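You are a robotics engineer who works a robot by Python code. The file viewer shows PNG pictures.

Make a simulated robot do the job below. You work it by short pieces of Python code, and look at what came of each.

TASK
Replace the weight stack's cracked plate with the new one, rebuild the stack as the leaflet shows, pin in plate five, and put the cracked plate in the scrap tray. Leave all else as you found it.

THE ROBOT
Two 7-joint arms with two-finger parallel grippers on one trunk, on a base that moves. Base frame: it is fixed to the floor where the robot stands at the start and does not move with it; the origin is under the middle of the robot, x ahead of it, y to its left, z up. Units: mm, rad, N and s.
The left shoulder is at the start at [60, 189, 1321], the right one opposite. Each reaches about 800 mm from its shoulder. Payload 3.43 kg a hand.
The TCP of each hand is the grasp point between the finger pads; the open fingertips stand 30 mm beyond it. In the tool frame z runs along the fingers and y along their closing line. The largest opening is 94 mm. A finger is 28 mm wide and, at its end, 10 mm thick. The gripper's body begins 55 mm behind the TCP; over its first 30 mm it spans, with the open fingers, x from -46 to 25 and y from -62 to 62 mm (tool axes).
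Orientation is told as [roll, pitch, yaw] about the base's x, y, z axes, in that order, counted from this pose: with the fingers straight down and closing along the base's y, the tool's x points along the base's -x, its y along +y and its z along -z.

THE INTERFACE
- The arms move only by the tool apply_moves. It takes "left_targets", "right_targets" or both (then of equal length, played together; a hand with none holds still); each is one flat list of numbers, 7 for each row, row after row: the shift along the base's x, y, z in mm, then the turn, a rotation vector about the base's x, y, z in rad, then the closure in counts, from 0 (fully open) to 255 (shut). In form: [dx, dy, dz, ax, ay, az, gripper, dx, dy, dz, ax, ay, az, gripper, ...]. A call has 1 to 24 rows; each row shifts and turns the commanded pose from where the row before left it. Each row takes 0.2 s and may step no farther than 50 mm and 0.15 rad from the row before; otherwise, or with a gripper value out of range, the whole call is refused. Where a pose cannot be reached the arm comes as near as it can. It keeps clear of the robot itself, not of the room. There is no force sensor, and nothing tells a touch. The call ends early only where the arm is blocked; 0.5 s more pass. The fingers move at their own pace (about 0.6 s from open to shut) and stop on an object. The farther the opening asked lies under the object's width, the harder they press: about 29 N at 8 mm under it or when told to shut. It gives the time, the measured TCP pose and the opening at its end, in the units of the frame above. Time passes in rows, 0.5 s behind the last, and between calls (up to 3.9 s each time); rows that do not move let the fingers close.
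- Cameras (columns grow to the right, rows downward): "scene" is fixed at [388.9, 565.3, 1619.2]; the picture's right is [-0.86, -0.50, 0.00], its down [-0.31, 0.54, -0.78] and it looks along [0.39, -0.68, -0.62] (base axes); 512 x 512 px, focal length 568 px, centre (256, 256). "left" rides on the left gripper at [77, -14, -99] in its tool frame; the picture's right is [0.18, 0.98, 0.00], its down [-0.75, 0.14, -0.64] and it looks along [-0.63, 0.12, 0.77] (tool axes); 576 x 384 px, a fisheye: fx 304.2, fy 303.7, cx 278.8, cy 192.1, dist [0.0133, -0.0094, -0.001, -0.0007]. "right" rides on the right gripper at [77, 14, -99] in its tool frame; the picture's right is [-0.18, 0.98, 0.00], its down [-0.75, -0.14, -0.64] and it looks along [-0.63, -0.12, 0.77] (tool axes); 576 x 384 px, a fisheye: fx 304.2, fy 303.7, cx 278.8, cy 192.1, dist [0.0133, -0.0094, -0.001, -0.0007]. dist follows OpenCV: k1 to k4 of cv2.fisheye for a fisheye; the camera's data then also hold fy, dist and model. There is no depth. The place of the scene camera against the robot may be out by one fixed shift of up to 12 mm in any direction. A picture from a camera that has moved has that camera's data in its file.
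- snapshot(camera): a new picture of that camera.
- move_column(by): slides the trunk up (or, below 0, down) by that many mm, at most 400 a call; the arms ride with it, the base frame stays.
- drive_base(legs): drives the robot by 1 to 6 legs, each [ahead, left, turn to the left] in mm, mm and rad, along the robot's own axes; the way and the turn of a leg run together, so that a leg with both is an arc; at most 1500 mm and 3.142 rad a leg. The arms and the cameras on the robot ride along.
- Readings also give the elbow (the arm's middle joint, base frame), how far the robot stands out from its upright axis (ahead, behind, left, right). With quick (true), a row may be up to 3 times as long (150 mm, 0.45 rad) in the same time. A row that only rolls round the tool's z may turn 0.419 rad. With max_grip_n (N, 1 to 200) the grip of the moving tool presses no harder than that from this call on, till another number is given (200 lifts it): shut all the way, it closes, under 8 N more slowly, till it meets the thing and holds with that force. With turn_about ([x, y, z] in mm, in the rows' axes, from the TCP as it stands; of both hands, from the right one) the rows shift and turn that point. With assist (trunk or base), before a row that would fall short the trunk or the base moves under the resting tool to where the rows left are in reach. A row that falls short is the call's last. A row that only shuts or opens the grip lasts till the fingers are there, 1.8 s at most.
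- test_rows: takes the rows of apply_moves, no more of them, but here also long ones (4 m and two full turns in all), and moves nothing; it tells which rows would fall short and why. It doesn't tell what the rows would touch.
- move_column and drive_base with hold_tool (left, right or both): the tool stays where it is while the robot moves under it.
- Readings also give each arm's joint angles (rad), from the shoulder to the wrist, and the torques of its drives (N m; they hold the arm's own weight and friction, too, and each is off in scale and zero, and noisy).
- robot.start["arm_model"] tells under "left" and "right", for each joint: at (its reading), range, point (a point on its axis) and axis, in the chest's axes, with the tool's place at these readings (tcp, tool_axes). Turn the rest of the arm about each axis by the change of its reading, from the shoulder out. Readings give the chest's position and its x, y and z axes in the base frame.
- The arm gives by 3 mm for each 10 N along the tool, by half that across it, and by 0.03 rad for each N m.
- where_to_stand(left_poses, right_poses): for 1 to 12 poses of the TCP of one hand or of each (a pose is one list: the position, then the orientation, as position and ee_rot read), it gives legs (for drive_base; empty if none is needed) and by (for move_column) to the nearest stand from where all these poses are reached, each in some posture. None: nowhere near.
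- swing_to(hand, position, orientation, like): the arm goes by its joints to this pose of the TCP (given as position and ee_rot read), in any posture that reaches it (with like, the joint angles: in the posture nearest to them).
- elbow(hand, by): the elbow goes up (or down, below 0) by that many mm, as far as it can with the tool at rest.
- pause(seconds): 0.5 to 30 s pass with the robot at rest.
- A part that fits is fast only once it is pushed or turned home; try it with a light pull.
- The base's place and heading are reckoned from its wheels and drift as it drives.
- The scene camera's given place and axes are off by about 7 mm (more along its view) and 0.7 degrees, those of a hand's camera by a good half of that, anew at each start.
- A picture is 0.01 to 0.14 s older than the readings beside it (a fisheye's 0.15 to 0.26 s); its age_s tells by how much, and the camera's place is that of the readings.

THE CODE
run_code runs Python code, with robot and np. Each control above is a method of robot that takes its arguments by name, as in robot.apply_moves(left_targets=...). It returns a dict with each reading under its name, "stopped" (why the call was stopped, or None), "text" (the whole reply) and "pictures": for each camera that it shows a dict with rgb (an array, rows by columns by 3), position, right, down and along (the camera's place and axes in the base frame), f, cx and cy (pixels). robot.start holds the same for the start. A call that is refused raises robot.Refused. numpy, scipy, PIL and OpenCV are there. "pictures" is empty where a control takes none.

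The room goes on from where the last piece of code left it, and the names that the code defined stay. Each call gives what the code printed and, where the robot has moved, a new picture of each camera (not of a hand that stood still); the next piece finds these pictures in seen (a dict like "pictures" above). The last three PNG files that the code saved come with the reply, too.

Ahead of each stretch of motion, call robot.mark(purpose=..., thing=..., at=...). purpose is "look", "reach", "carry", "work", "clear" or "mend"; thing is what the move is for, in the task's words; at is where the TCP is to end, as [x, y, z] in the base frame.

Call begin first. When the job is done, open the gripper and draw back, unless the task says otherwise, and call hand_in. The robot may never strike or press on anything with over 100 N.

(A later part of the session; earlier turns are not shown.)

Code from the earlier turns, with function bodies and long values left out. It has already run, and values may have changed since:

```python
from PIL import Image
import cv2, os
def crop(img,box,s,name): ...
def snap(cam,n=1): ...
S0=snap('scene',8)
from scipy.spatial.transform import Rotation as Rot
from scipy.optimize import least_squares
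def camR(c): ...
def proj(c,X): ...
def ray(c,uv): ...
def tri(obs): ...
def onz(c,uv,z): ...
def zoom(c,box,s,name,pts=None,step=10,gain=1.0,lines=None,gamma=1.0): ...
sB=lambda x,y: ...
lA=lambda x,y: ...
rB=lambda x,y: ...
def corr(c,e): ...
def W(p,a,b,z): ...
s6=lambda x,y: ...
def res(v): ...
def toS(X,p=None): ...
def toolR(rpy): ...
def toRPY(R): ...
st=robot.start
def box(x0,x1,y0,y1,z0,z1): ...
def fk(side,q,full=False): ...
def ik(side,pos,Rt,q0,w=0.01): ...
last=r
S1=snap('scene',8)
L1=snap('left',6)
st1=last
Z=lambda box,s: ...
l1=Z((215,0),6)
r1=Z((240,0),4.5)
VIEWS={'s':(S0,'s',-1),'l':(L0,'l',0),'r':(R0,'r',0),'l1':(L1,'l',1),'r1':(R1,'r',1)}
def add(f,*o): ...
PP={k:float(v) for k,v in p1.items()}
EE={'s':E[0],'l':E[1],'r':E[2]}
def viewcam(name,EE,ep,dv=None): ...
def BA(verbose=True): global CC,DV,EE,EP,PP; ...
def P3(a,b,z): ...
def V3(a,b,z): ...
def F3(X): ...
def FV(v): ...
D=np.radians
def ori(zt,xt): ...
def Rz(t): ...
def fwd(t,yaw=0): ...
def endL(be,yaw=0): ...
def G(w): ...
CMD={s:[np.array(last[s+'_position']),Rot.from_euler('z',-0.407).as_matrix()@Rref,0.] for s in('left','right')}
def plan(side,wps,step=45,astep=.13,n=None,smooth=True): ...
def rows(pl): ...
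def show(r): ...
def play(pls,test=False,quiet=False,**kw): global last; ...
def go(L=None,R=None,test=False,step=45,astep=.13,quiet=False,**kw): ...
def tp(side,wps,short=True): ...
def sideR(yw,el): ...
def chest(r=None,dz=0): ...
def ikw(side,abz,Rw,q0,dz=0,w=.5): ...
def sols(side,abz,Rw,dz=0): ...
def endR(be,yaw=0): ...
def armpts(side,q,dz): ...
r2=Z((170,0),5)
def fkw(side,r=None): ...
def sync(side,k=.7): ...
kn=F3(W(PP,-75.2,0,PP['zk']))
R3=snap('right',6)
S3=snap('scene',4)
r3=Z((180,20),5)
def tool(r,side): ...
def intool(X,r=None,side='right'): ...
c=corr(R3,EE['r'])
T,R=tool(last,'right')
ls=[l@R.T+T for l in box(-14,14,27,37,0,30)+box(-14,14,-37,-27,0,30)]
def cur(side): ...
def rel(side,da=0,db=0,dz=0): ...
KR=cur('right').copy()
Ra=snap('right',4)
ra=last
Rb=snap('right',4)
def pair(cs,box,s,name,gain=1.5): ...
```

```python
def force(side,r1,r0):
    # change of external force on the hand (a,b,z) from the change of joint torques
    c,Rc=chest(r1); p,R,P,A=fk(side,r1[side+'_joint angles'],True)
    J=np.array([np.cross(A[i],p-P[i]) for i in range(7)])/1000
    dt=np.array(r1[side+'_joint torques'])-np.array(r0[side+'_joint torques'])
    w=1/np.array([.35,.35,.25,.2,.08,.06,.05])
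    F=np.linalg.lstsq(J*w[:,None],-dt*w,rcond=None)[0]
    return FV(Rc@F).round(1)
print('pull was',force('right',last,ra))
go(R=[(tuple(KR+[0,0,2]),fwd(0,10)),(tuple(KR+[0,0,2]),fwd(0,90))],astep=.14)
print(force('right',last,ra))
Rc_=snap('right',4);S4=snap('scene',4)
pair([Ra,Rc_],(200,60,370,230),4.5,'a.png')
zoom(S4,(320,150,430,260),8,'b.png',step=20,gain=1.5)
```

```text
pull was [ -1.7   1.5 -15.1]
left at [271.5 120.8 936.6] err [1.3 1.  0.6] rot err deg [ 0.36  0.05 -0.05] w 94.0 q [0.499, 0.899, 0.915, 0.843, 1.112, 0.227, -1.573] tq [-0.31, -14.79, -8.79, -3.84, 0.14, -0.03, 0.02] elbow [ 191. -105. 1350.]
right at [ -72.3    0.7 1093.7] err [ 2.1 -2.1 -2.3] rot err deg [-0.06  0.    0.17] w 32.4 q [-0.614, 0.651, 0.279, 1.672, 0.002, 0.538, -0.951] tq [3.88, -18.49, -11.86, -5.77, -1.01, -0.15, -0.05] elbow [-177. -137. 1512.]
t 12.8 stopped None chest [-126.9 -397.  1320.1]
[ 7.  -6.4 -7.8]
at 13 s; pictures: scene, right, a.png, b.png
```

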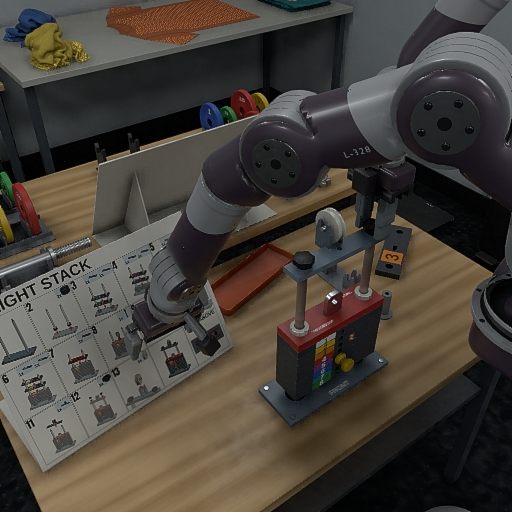

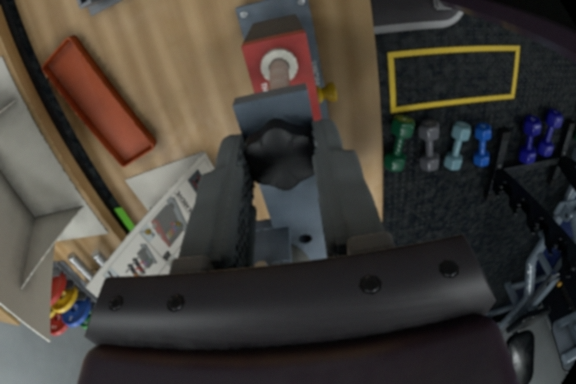

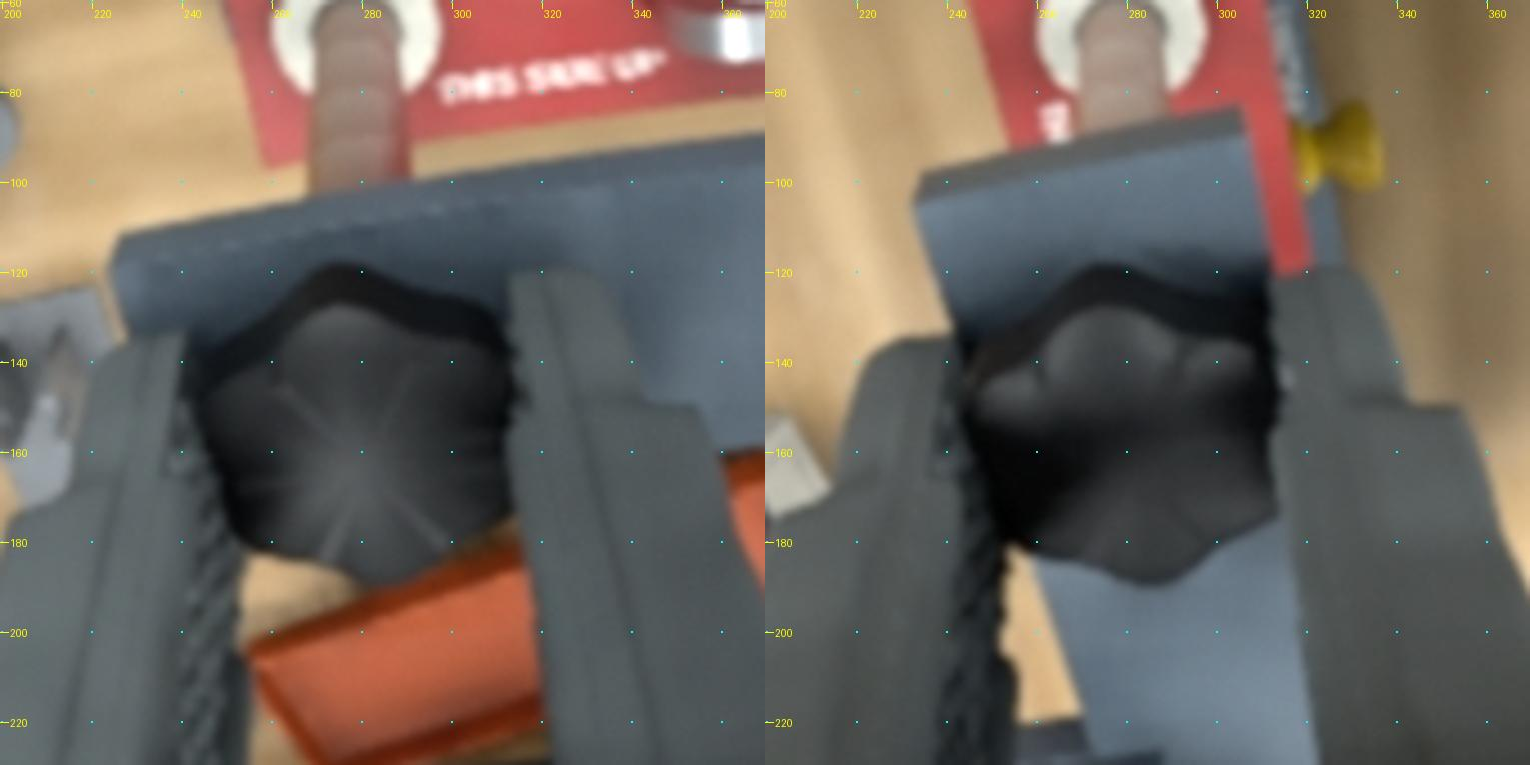

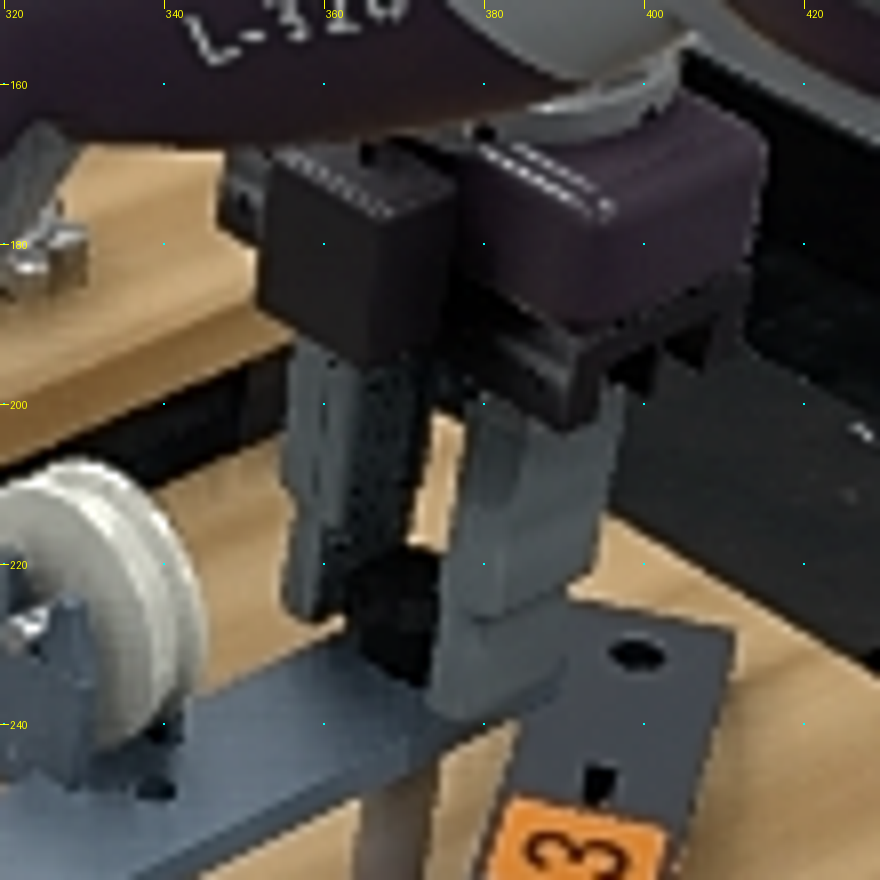

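```python
AXR=KR+[0,-1.0,0]; eK=np.array([1.0,0,0])
def arc(ax,e,y0,y1,z0,z1,dy=16):
    n=int(np.ceil(abs(y1-y0)/dy)); out=[]
    for i in range(1,n+1):
        y=y0+(y1-y0)*i/n; R=fwd(0,y)
        out.append((tuple(np.array([ax[0],ax[1],z0+(z1-z0)*i/n])-FV(R@e)),R))
    return out
go(R=arc(AXR,eK,90,195,1096,1096,8),astep=.145)
print(force('right',last,ra))
Rd=snap('right',4);S5=snap('scene',4)
pair([Ra,Rd],(200,40,370,210),4.5,'a.png')
pair([S1,S5],(345,200,400,250),12,'b.png')
```

```text
left at [269.4 120.4 937.6] err [-0.8  0.6  1.6] rot err deg [ 0.36  0.05 -0.05] w 94.0 q [0.501, 0.902, 0.909, 0.841, 1.11, 0.229, -1.571] tq [0.0, -15.43, -8.61, -4.16, 0.23, -0.02, -0.03] elbow [ 191. -106. 1347.]
right at [ -75.    -1.8 1094.6] err [-0.3 -2.6 -1.4] rot err deg [0.18 0.01 0.08] w 32.4 q [-0.616, 0.637, 0.3, 1.663, 0.005, 0.545, -2.784] tq [0.61, -18.93, -13.56, -8.12, -0.16, -1.19, -0.06] elbow [-176. -142. 1514.]
t 15.9 stopped None chest [-129.2 -397.6 1319.9]
[-2.6 -6.  -7. ]
at 16 s; pictures: scene, right, a.png, b.png
```

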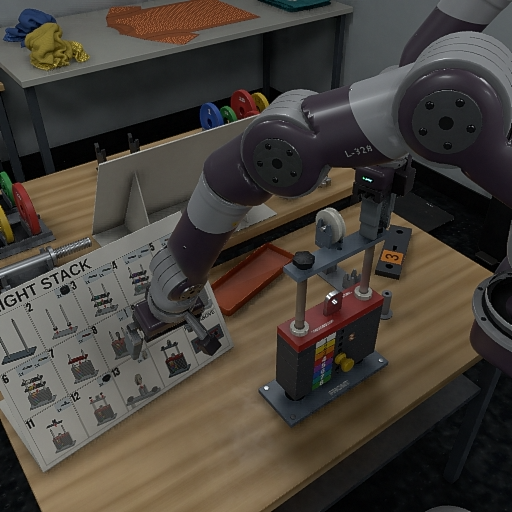

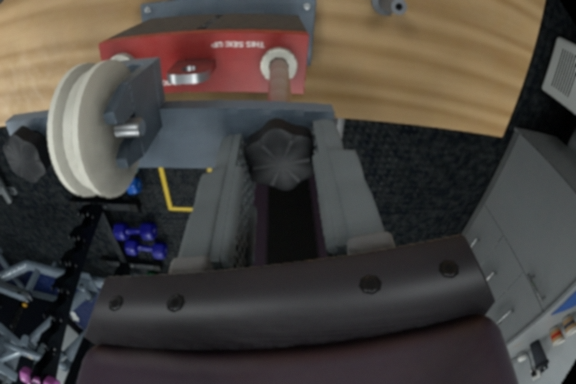

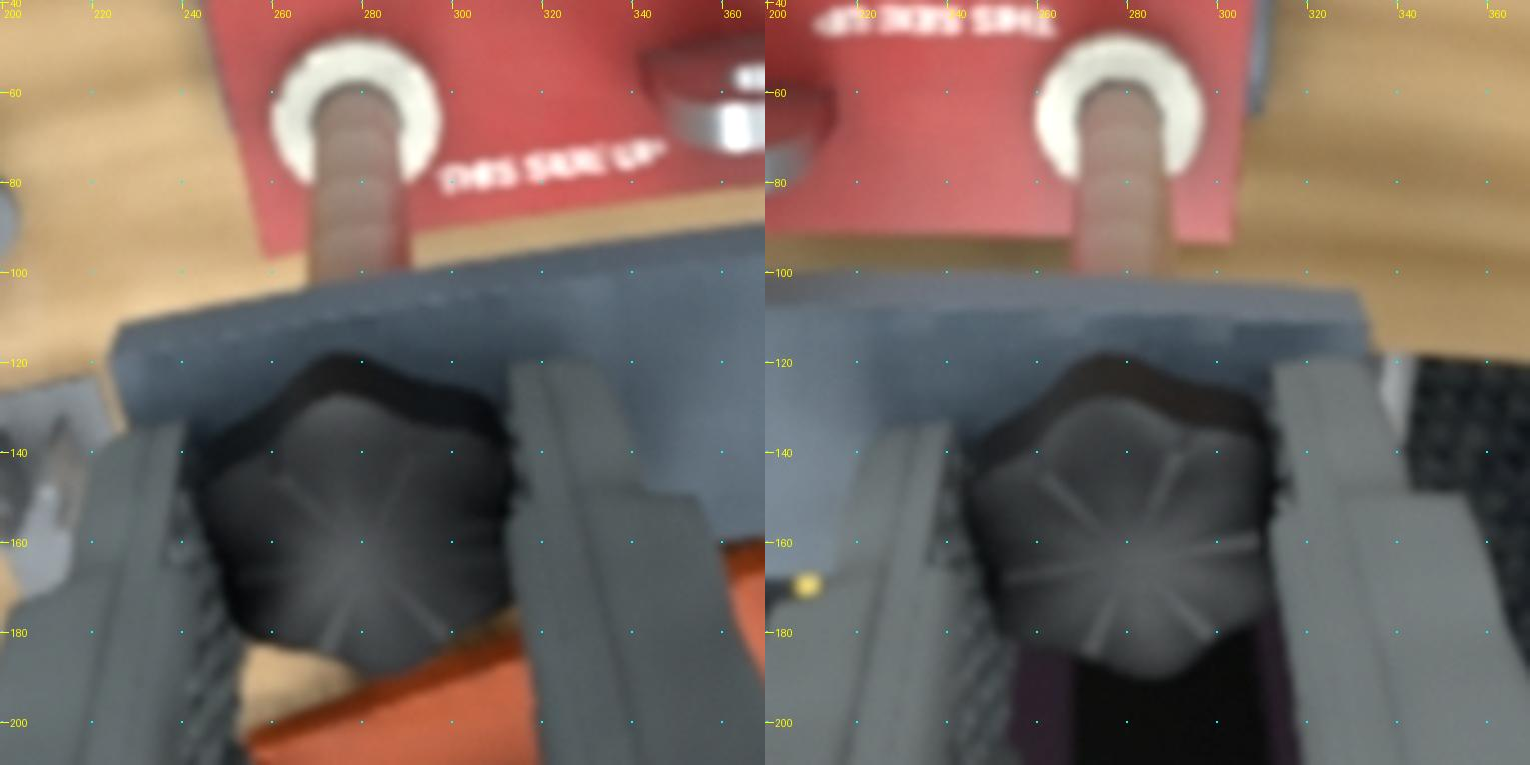

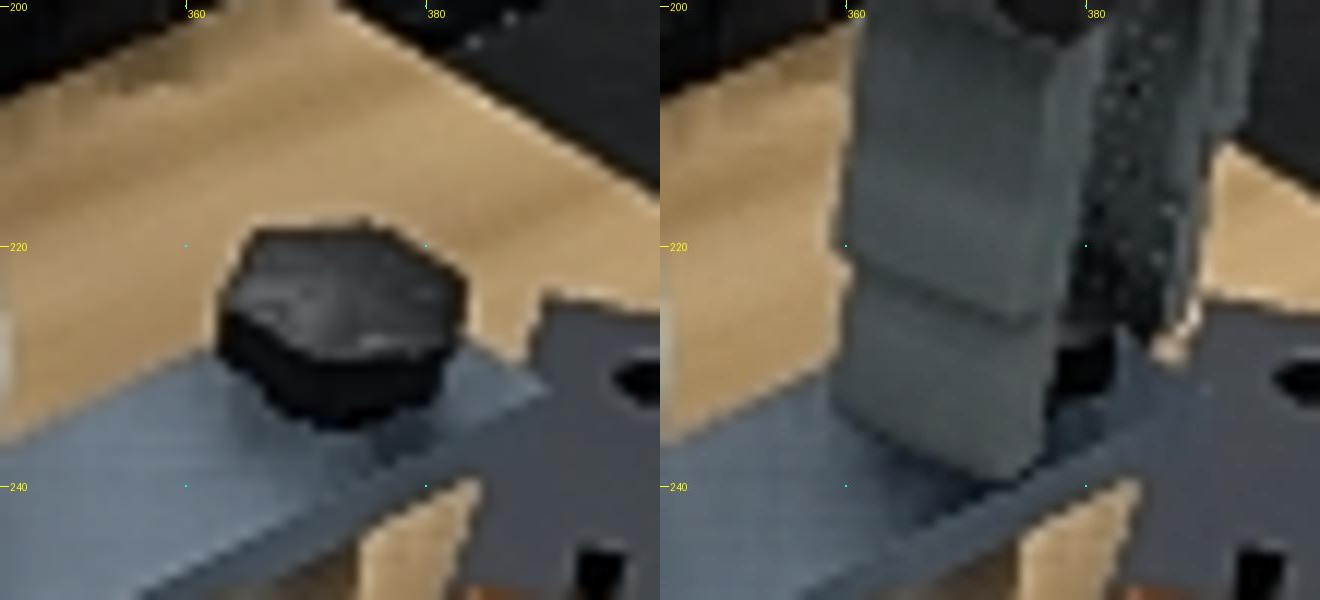

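```python
from scipy.ndimage import map_coordinates, gaussian_filter
def seg(A,B,n=None,t0=.03,t1=.97,ds=4.):
    A=np.array(A,float);B=np.array(B,float); L=np.linalg.norm(B-A); n=n or max(3,int(L*(t1-t0)/ds))
    t=np.linspace(t0,t1,n)[:,None]; return A+(B-A)*t,np.tile((B-A)/L,(n,1))
def circ(c,r,a0=0,a1=360,n=24):
    t=D(np.linspace(a0,a1,n,endpoint=False)); return np.c_[c[0]+r*np.cos(t),c[1]+r*np.sin(t),np.full(n,c[2])],np.c_[-np.sin(t),np.cos(t),0*t]
def cat(*e): return np.vstack([x[0] for x in e]),np.vstack([x[1] for x in e])
def Wv(p,A):
    A=np.atleast_2d(A); t=p['yaw']
    return np.c_[p['x']+A[:,1]*np.cos(t)-A[:,0]*np.sin(t),p['y']+A[:,1]*np.sin(t)+A[:,0]*np.cos(t),A[:,2]]
def findedges(c,X,X2,rng=3.,thr=4.,mask=None):
    uv=proj(c,X); t=proj(c,X2)-uv; t/=np.linalg.norm(t,axis=1)[:,None]; n=np.c_[-t[:,1],t[:,0]]
    im=c['rgb'].astype(float); s=np.arange(-rng-.5,rng+.51,.25); H,Wd=im.shape[:2]
    prof=0
    for k in(-1,0,1):
        q=uv[:,None]+s[None,:,None]*n[:,None]+k*t[:,None]
        prof=prof+np.stack([map_coordinates(im[...,ch],[q[...,1],q[...,0]],order=3,mode='nearest') for ch in range(3)],-1)/3
    g=np.linalg.norm(prof[:,4:]-prof[:,:-4],axis=2); ss=s[2:-2]; i=g.argmax(1); ii=np.clip(i,1,len(ss)-2); ar=np.arange(len(i))
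    den=g[ar,ii-1]-2*g[ar,ii]+g[ar,ii+1]; off=ss[ii]+.25*np.clip(.5*(g[ar,ii-1]-g[ar,ii+1])/np.where(den==0,-1,den),-1,1)
    ok=(i>0)&(i<len(ss)-1)&(g.max(1)>thr)&(uv[:,0]>3)&(uv[:,0]<Wd-4)&(uv[:,1]>3)&(uv[:,1]<H-4)
    if mask is not None: ok&=~mask[np.clip(uv[:,1].astype(int),0,H-1),np.clip(uv[:,0].astype(int),0,Wd-1)]
    return uv+off[:,None]*n,n,ok
def handmask(c,side,r=None,pad=2):
    r=r or last; T,R=tool(r,side); w=r[side+'_grip_width']/2; m=np.zeros(c['rgb'].shape[:2],np.uint8)
    for b in[(-14,14,w,w+10,5,29),(-14,14,-w-10,-w,5,29),(-14,14,w,w+15,-55,8),(-14,14,-w-15,-w,-55,8)]:
        X=np.vstack([np.linspace(l[i],l[i+1],5) for l in box(*b) for i in range(len(l)-1)])@R.T+T
        cv2.fillConvexPoly(m,cv2.convexHull(proj(c,X).round().astype(np.int32)),1)
    m[236:]=1
    return cv2.dilate(m,np.ones((2*pad+1,2*pad+1),np.uint8))>0
def movecam(c,d,piv):
    c=dict(c); Rr=Rot.from_rotvec(d[3:]).as_matrix()
    c['position']=Rr@(np.array(c['position'])-piv)+piv+d[:3]
    for k in('right','down','along'): c[k]=Rr@c[k]
    return c
def fitcam(c,edges,piv,mask=None,p=None,prior=(3,3,3,.01,.01,.01),name=None,box_=None,s=4,rngs=(4,2.5,1.5)):
    p=p or PP; X=Wv(p,edges[0]);X2=Wv(p,edges[0]+edges[1]); d=np.zeros(6)
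    for rng in rngs:
        q,n,ok=findedges(movecam(c,d,piv),X,X2,rng,mask=mask)
        f=lambda d:np.r_[((proj(movecam(c,d,piv),X[ok])-q[ok])*n[ok]).sum(1)/.4,d/prior]
        so=least_squares(f,d,loss='cauchy',x_scale=prior); d=so.x
    c2=movecam(c,d,piv); rr=so.fun[:-6]*.4
    if name: zoom(c2,box_ or (0,0,576,260),s if box_ else 2.6,name,pts=X[ok],step=0,gain=1.4)
    return d,c2,(int(ok.sum()),float(np.median(np.abs(rr)).round(2)))
zc,zt=PP['zc'],PP['zt']
def barE(sg): return cat(seg((-100,sg*18,zc-10),(-30,sg*18,zc-10)),seg((-100,-18,zc),(-100,18,zc)),seg((-100,-sg*18,zc),(-30,-sg*18,zc)),
   seg((-100,sg*28.3,zt),(100,sg*28.3,zt)),seg((-100,-28,zt),(-100,28,zt)),seg((-100,-sg*28.3,zt),(0,-sg*28.3,zt)),circ((-75,0,PP['zcol']),15))
for nm,cc,rr,sg in(('a.png',Ra,ra,-1),('b.png',Rd,last,1)):
    c=corr(cc,EE['r']); T=np.array(rr['right_position'])
    d,c2,inf=fitcam(c,barE(sg),T,handmask(c,'right',rr),name=nm,box_=(100,0,480,200))
    print(F3(T+d[:3]),np.degrees(d[3:]),inf)
```

```text
[ -74.53    7.   1079.32] [-0.52  0.61 -0.3 ] (102, 0.2)
[ -75.98   -2.22 1095.91] [ 0.21 -0.42 -1.78] (83, 0.14)
at 16 s; pictures: a.png, b.png
```

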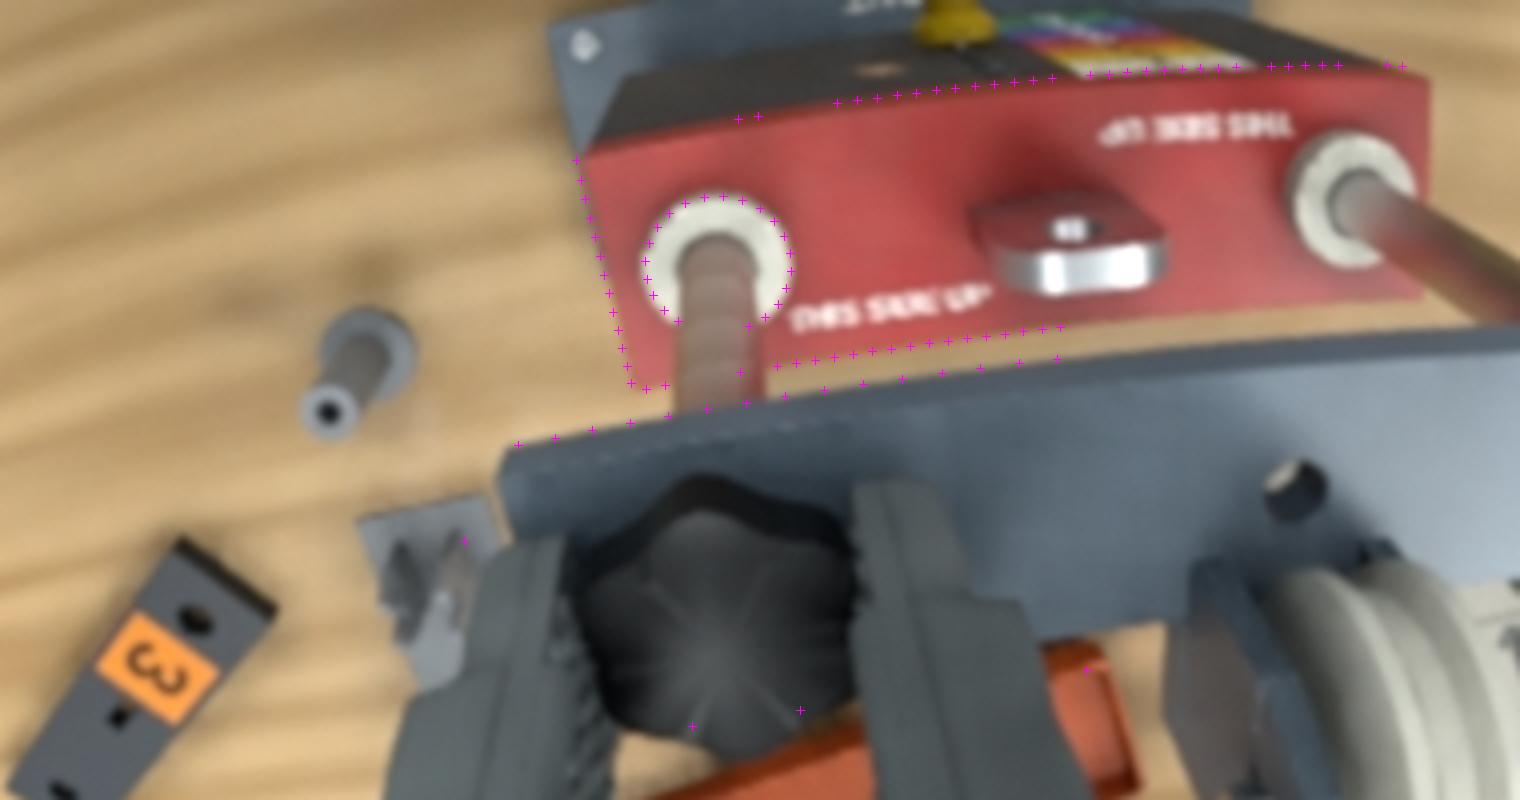

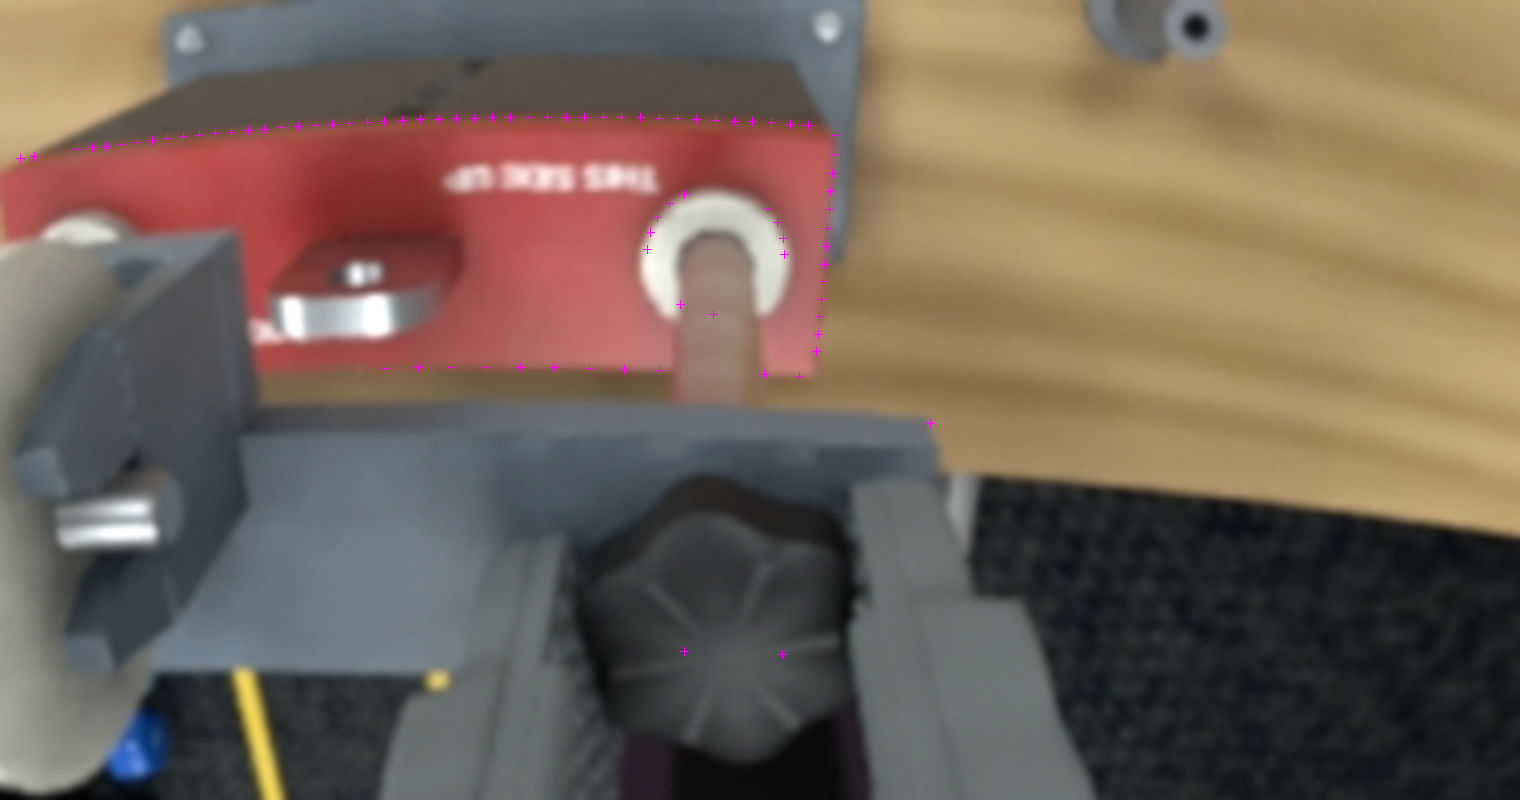

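```python
go(R=[(rel('right',-.3,-.8,7),None,None,2)])
print(force('right',last,ra))
```

```text
left at [269.5 120.8 937.7] err [-0.7  1.   1.7] rot err deg [ 0.36  0.05 -0.05] w 94.0 q [0.501, 0.895, 0.918, 0.841, 1.114, 0.229, -1.576] tq [-0.48, -15.41, -8.59, -3.86, 0.2, -0.04, -0.02] elbow [ 192. -104. 1346.]
right at [ -74.8   -1.7 1094.7] err [ 0.1 -1.8 -8.3] rot err deg [ 0.41 -0.23  0.14] w 32.4 q [-0.616, 0.63, 0.302, 1.669, 0.002, 0.546, -2.78] tq [1.13, -26.35, -18.21, -9.23, -0.48, -0.33, 0.05] elbow [-175. -140. 1513.]
t 16.9 stopped None chest [-127.5 -394.5 1319.5]
[  1.7  -3.9 -26.5]
at 17 s; pictures: scene
```

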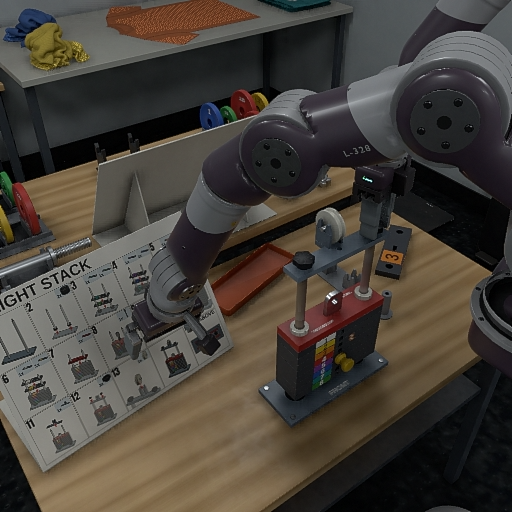

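```python
go(R=[(rel('right',0,0,-8.8),None,None,5),(None,None,G(48))],quiet=True)
print(force('right',last,ra))
go(R=[((AXR[0],AXR[1]+.5,1094.2),fwd(0,172)),(None,fwd(0,100)),(None,fwd(0,15))],astep=.40)
Re=snap('right',6);S6=snap('scene',8); re=last
pair([Ra,Re],(200,60,370,230),4.5,'a.png')
pair([S1,S6],(345,200,400,250),12,'b.png')
```

```text
[ 0.  -0.4  0.5]
left at [269.3 120.4 937.7] err [-0.9  0.5  1.7] rot err deg [ 0.36  0.05 -0.05] w 94.0 q [0.501, 0.918, 0.916, 0.82, 1.119, 0.227, -1.58] tq [-0.36, -15.06, -8.6, -3.87, 0.18, -0.06, 0.02] elbow [ 193. -105. 1349.]
right at [ -73.8    2.3 1095.2] err [0.6 0.  1. ] rot err deg [ 0.32 -0.14 -0.34] w 48.0 q [-0.613, 0.644, 0.323, 1.63, 0.005, 0.55, 0.363] tq [0.3, -14.28, -9.65, -4.29, 0.1, 0.13, -0.05] elbow [-174. -133. 1517.]
t 20.3 stopped None chest [-127.9 -394.  1325.8]
at 20 s; pictures: scene, right, a.png, b.png
```

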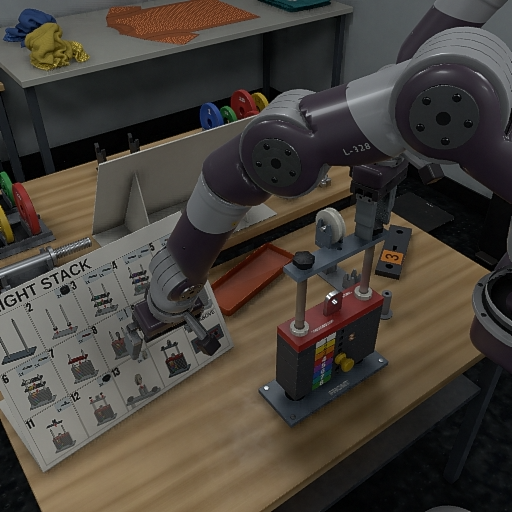

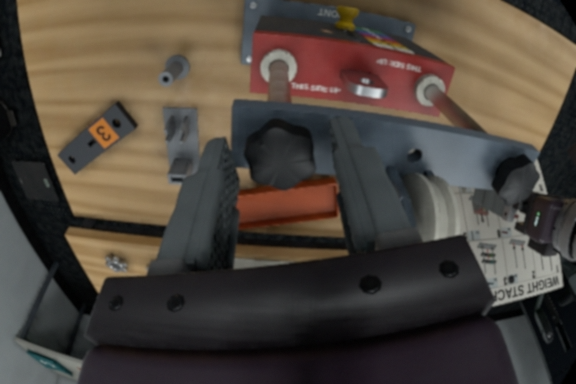

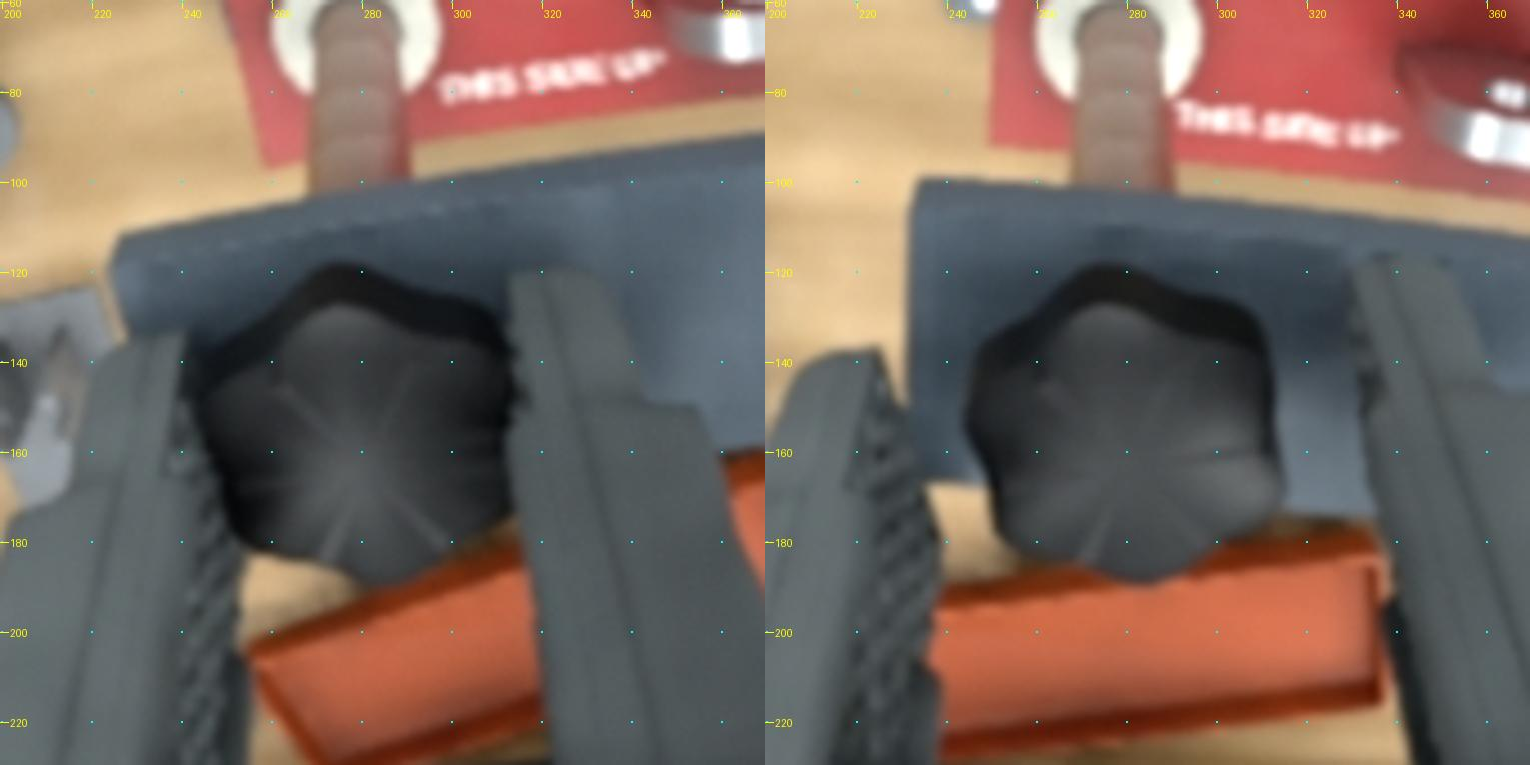

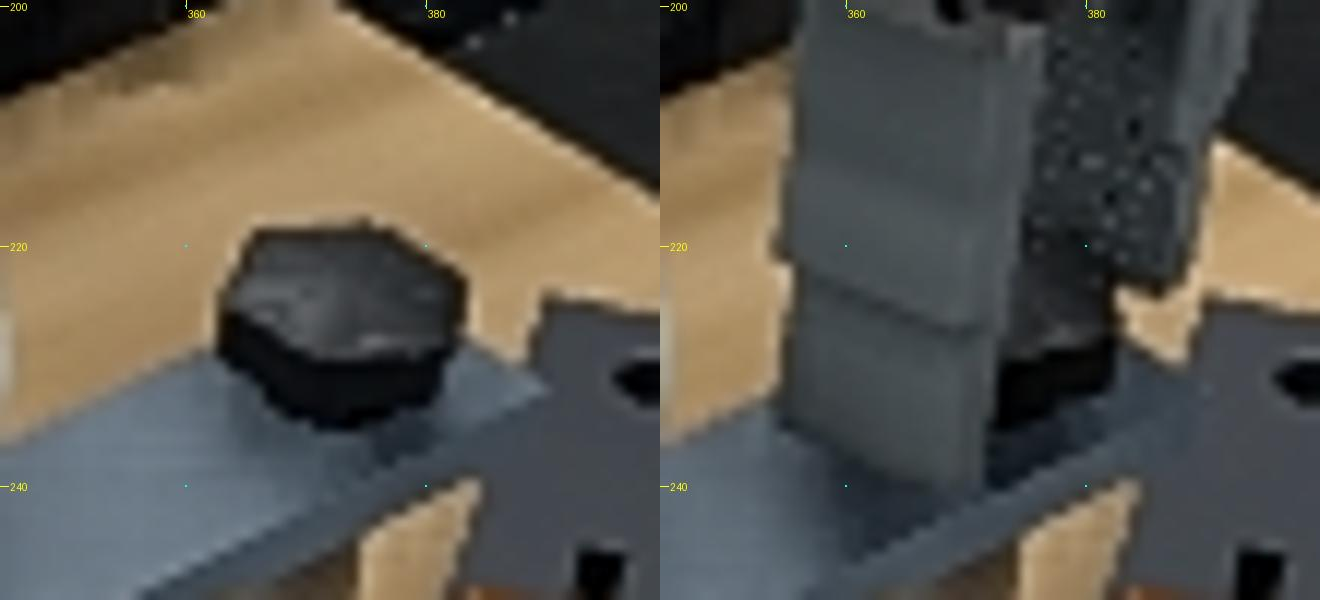

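```python
AXR=np.array([-74.6,1.5,0])
go(R=[((AXR[0],AXR[1],1094.2),fwd(0,-105)),(None,None,255)],astep=.14,quiet=True)
rb0=last; Rf=snap('right',4); print(last['right_grip_width'],F3(last['right_position']),force('right',last,re))
eK=np.array([.5,0,0])
go(R=arc(AXR,eK,-105,195,1095,1097,8.2),astep=.145)
print(force('right',last,rb0),force('right',last,ra))
Rg=snap('right',4)
pair([Rd,Rg],(200,60,370,230),4.5,'a.png')
```

```text
32.3 [ -75.68    0.32 1095.2 ] [-0.3 -1.2 -0.3]
left at [270.5 120.7 937.2] err [0.2 0.9 1.2] rot err deg [ 0.36  0.05 -0.05] w 94.0 q [0.501, 0.915, 0.922, 0.82, 1.121, 0.229, -1.583] tq [-0.27, -15.23, -8.64, -3.94, 0.14, -0.04, 0.03] elbow [ 193. -105. 1349.]
right at [ -75.2    0.1 1095.7] err [-0.5 -0.9 -1.3] rot err deg [-0.18  0.23  0.42] w 32.3 q [-0.616, 0.595, 0.393, 1.611, 0.002, 0.538, -2.786] tq [-0.44, -18.65, -11.63, -4.87, 0.28, 0.34, -0.08] elbow [-178. -142. 1515.]
t 32.2 stopped None chest [-127.8 -395.1 1325.9]
[-0.3  3.3 -8.7] [-0.9  2.3 -9.4]
at 32 s; pictures: scene, right, a.png
```

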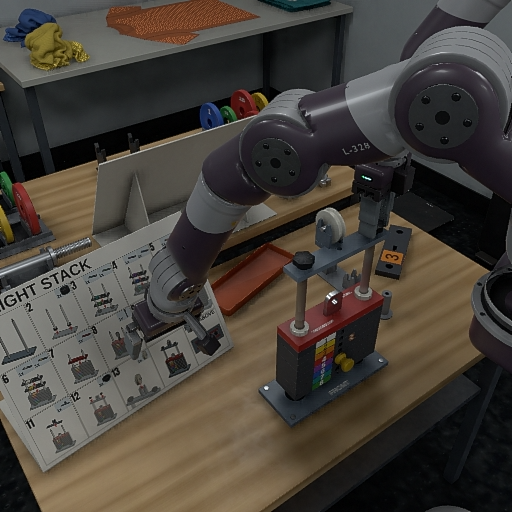

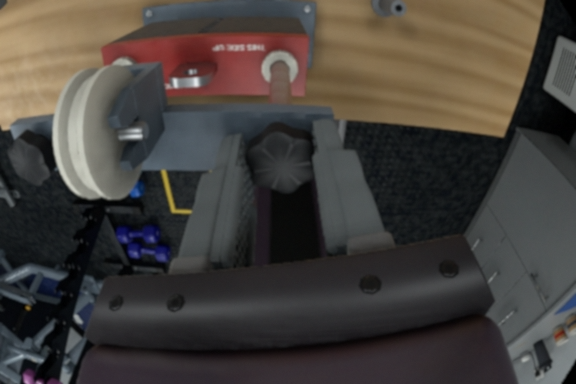

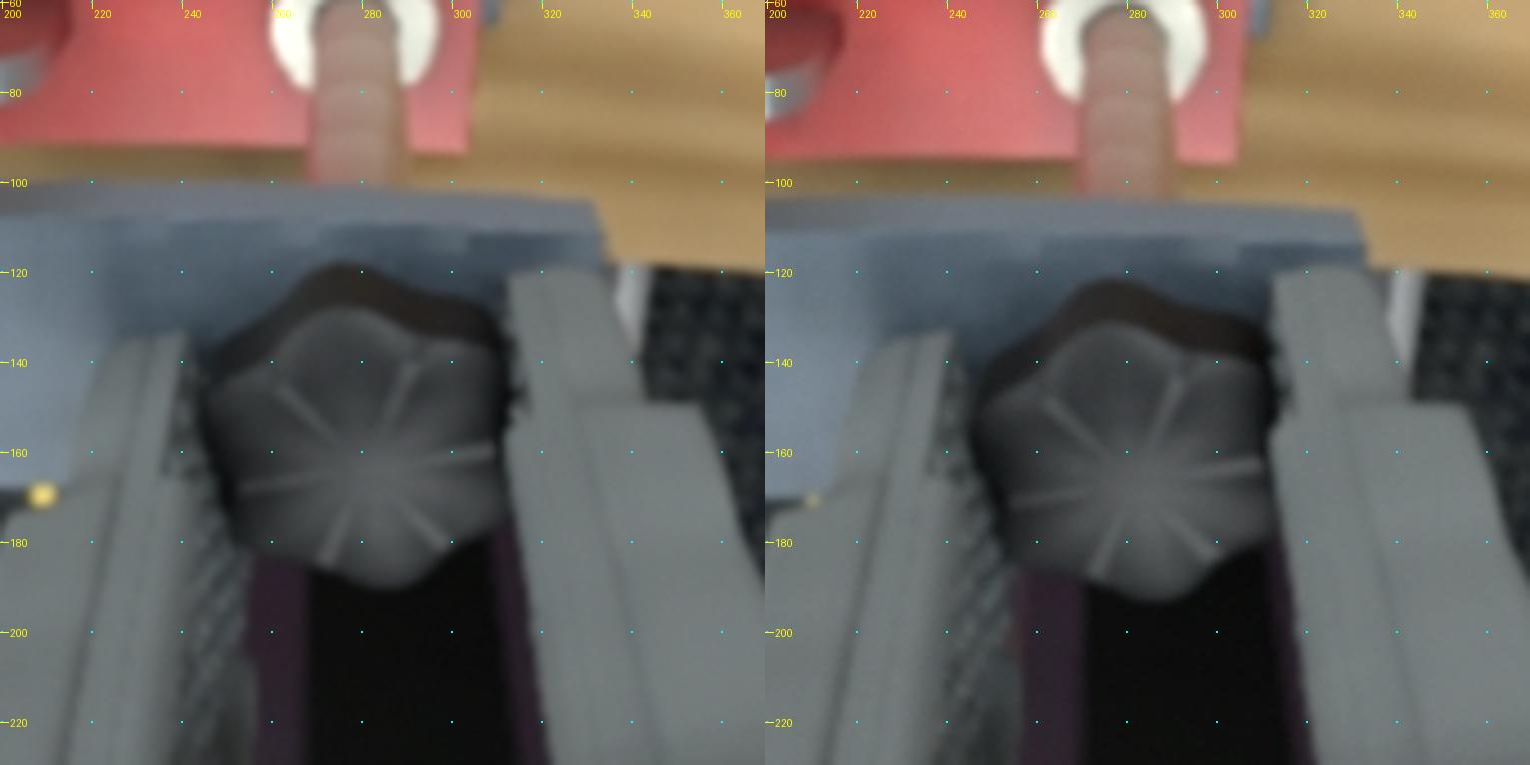

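```python
for dz in (9,3,3):
    go(R=[(rel('right',0,0,dz),None,None,3)],quiet=True)
    F=force('right',last,ra); z=F3(last['right_position'])[2]; print(cur('right')[2]-1094.2,F,z,last['right_grip_width'])
    if z>1099 or F[2]>-10: break
Rh=snap('right',4)
pair([Rg,Rh],(200,60,370,230),4.5,'a.png')
```

```text
11.799999999999955 [  0.    3.2 -31.7] 1095.8 32.3
14.799999999999955 [  1.    4.5 -38.2] 1095.8 32.4
17.799999999999955 [  3.3   3.  -36.6] 1101.3 32.4
at 34 s; pictures: scene, right, a.png
```

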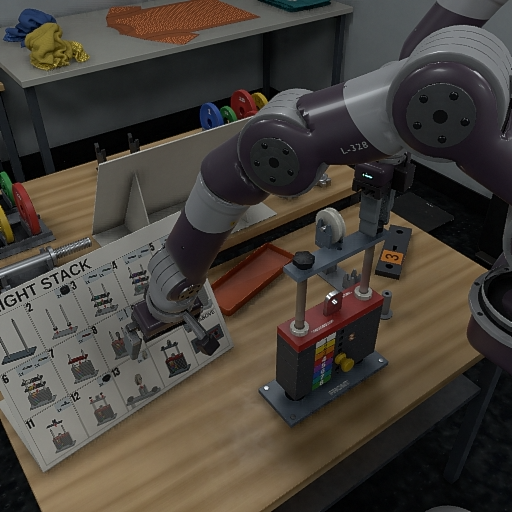

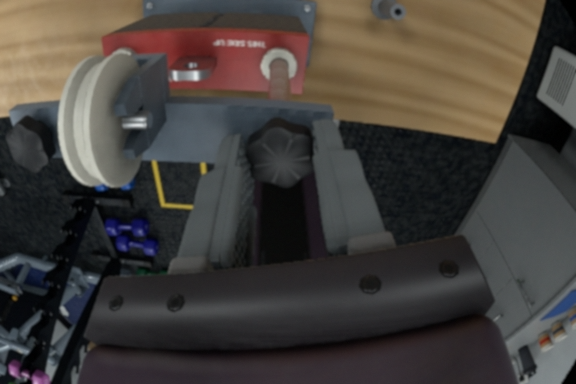

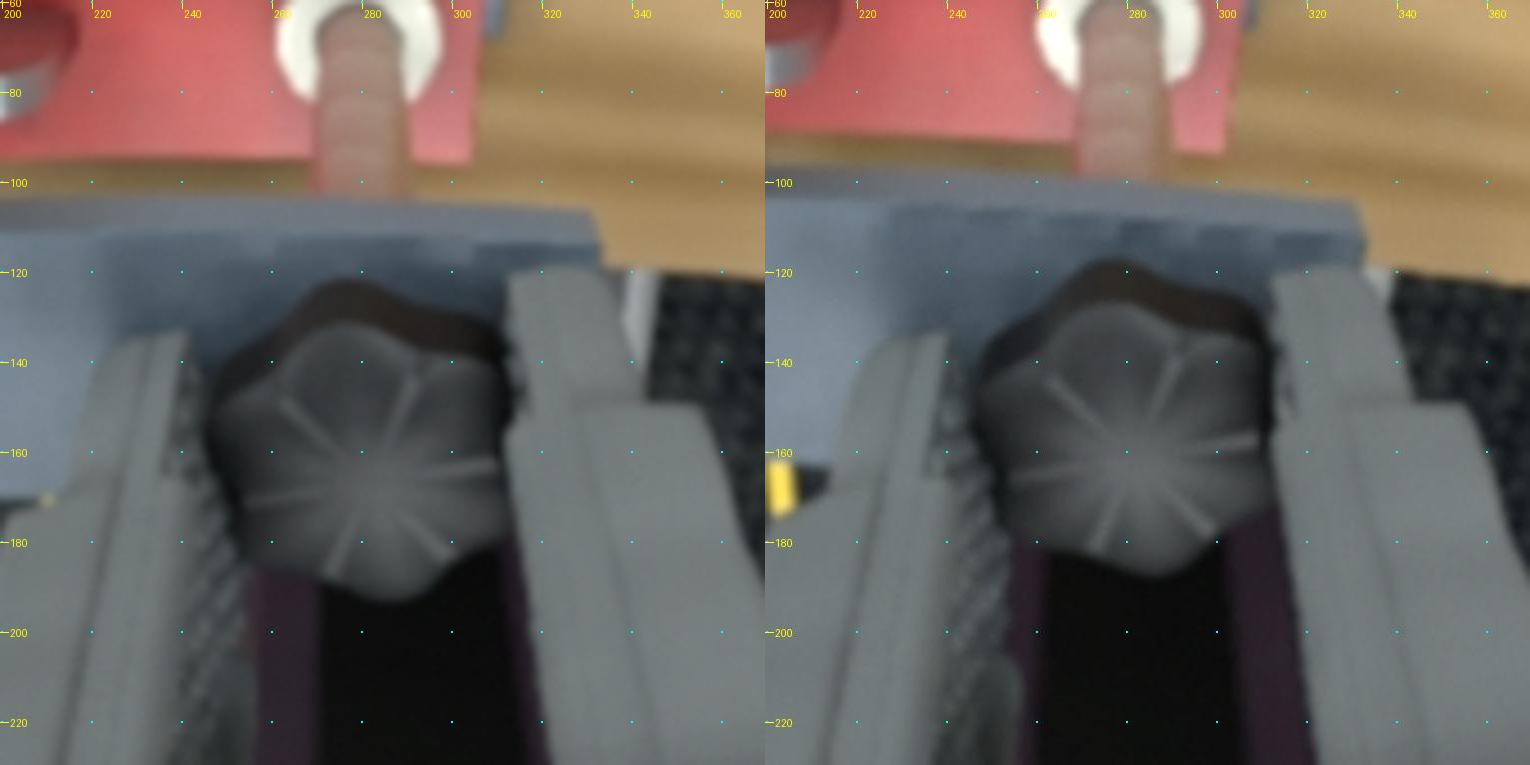

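```python
go(R=[(rel('right',0,0,-12.5),None,None,7),(None,None,G(48))],quiet=True)
print(force('right',last,ra),F3(last['right_position']),last['right_grip_width'])
Ri=snap('right',8);S7=snap('scene',8)
zoom(Ri,(0,40,380,230),4,'a.png',step=0,gain=1.5,gamma=.7)
zoom(S0,(280,200,400,290),12,'b.png',step=0,gain=1.5,gamma=.6)
zoom(L1,(395,170,510,260),12,'c.png',step=0,gain=1.5)
```

```text
[ 0.1 -0.2  0.2] [ -76.59    1.71 1100.6 ] 48.2
at 35 s; pictures: scene, right, a.png, b.png, c.png
```

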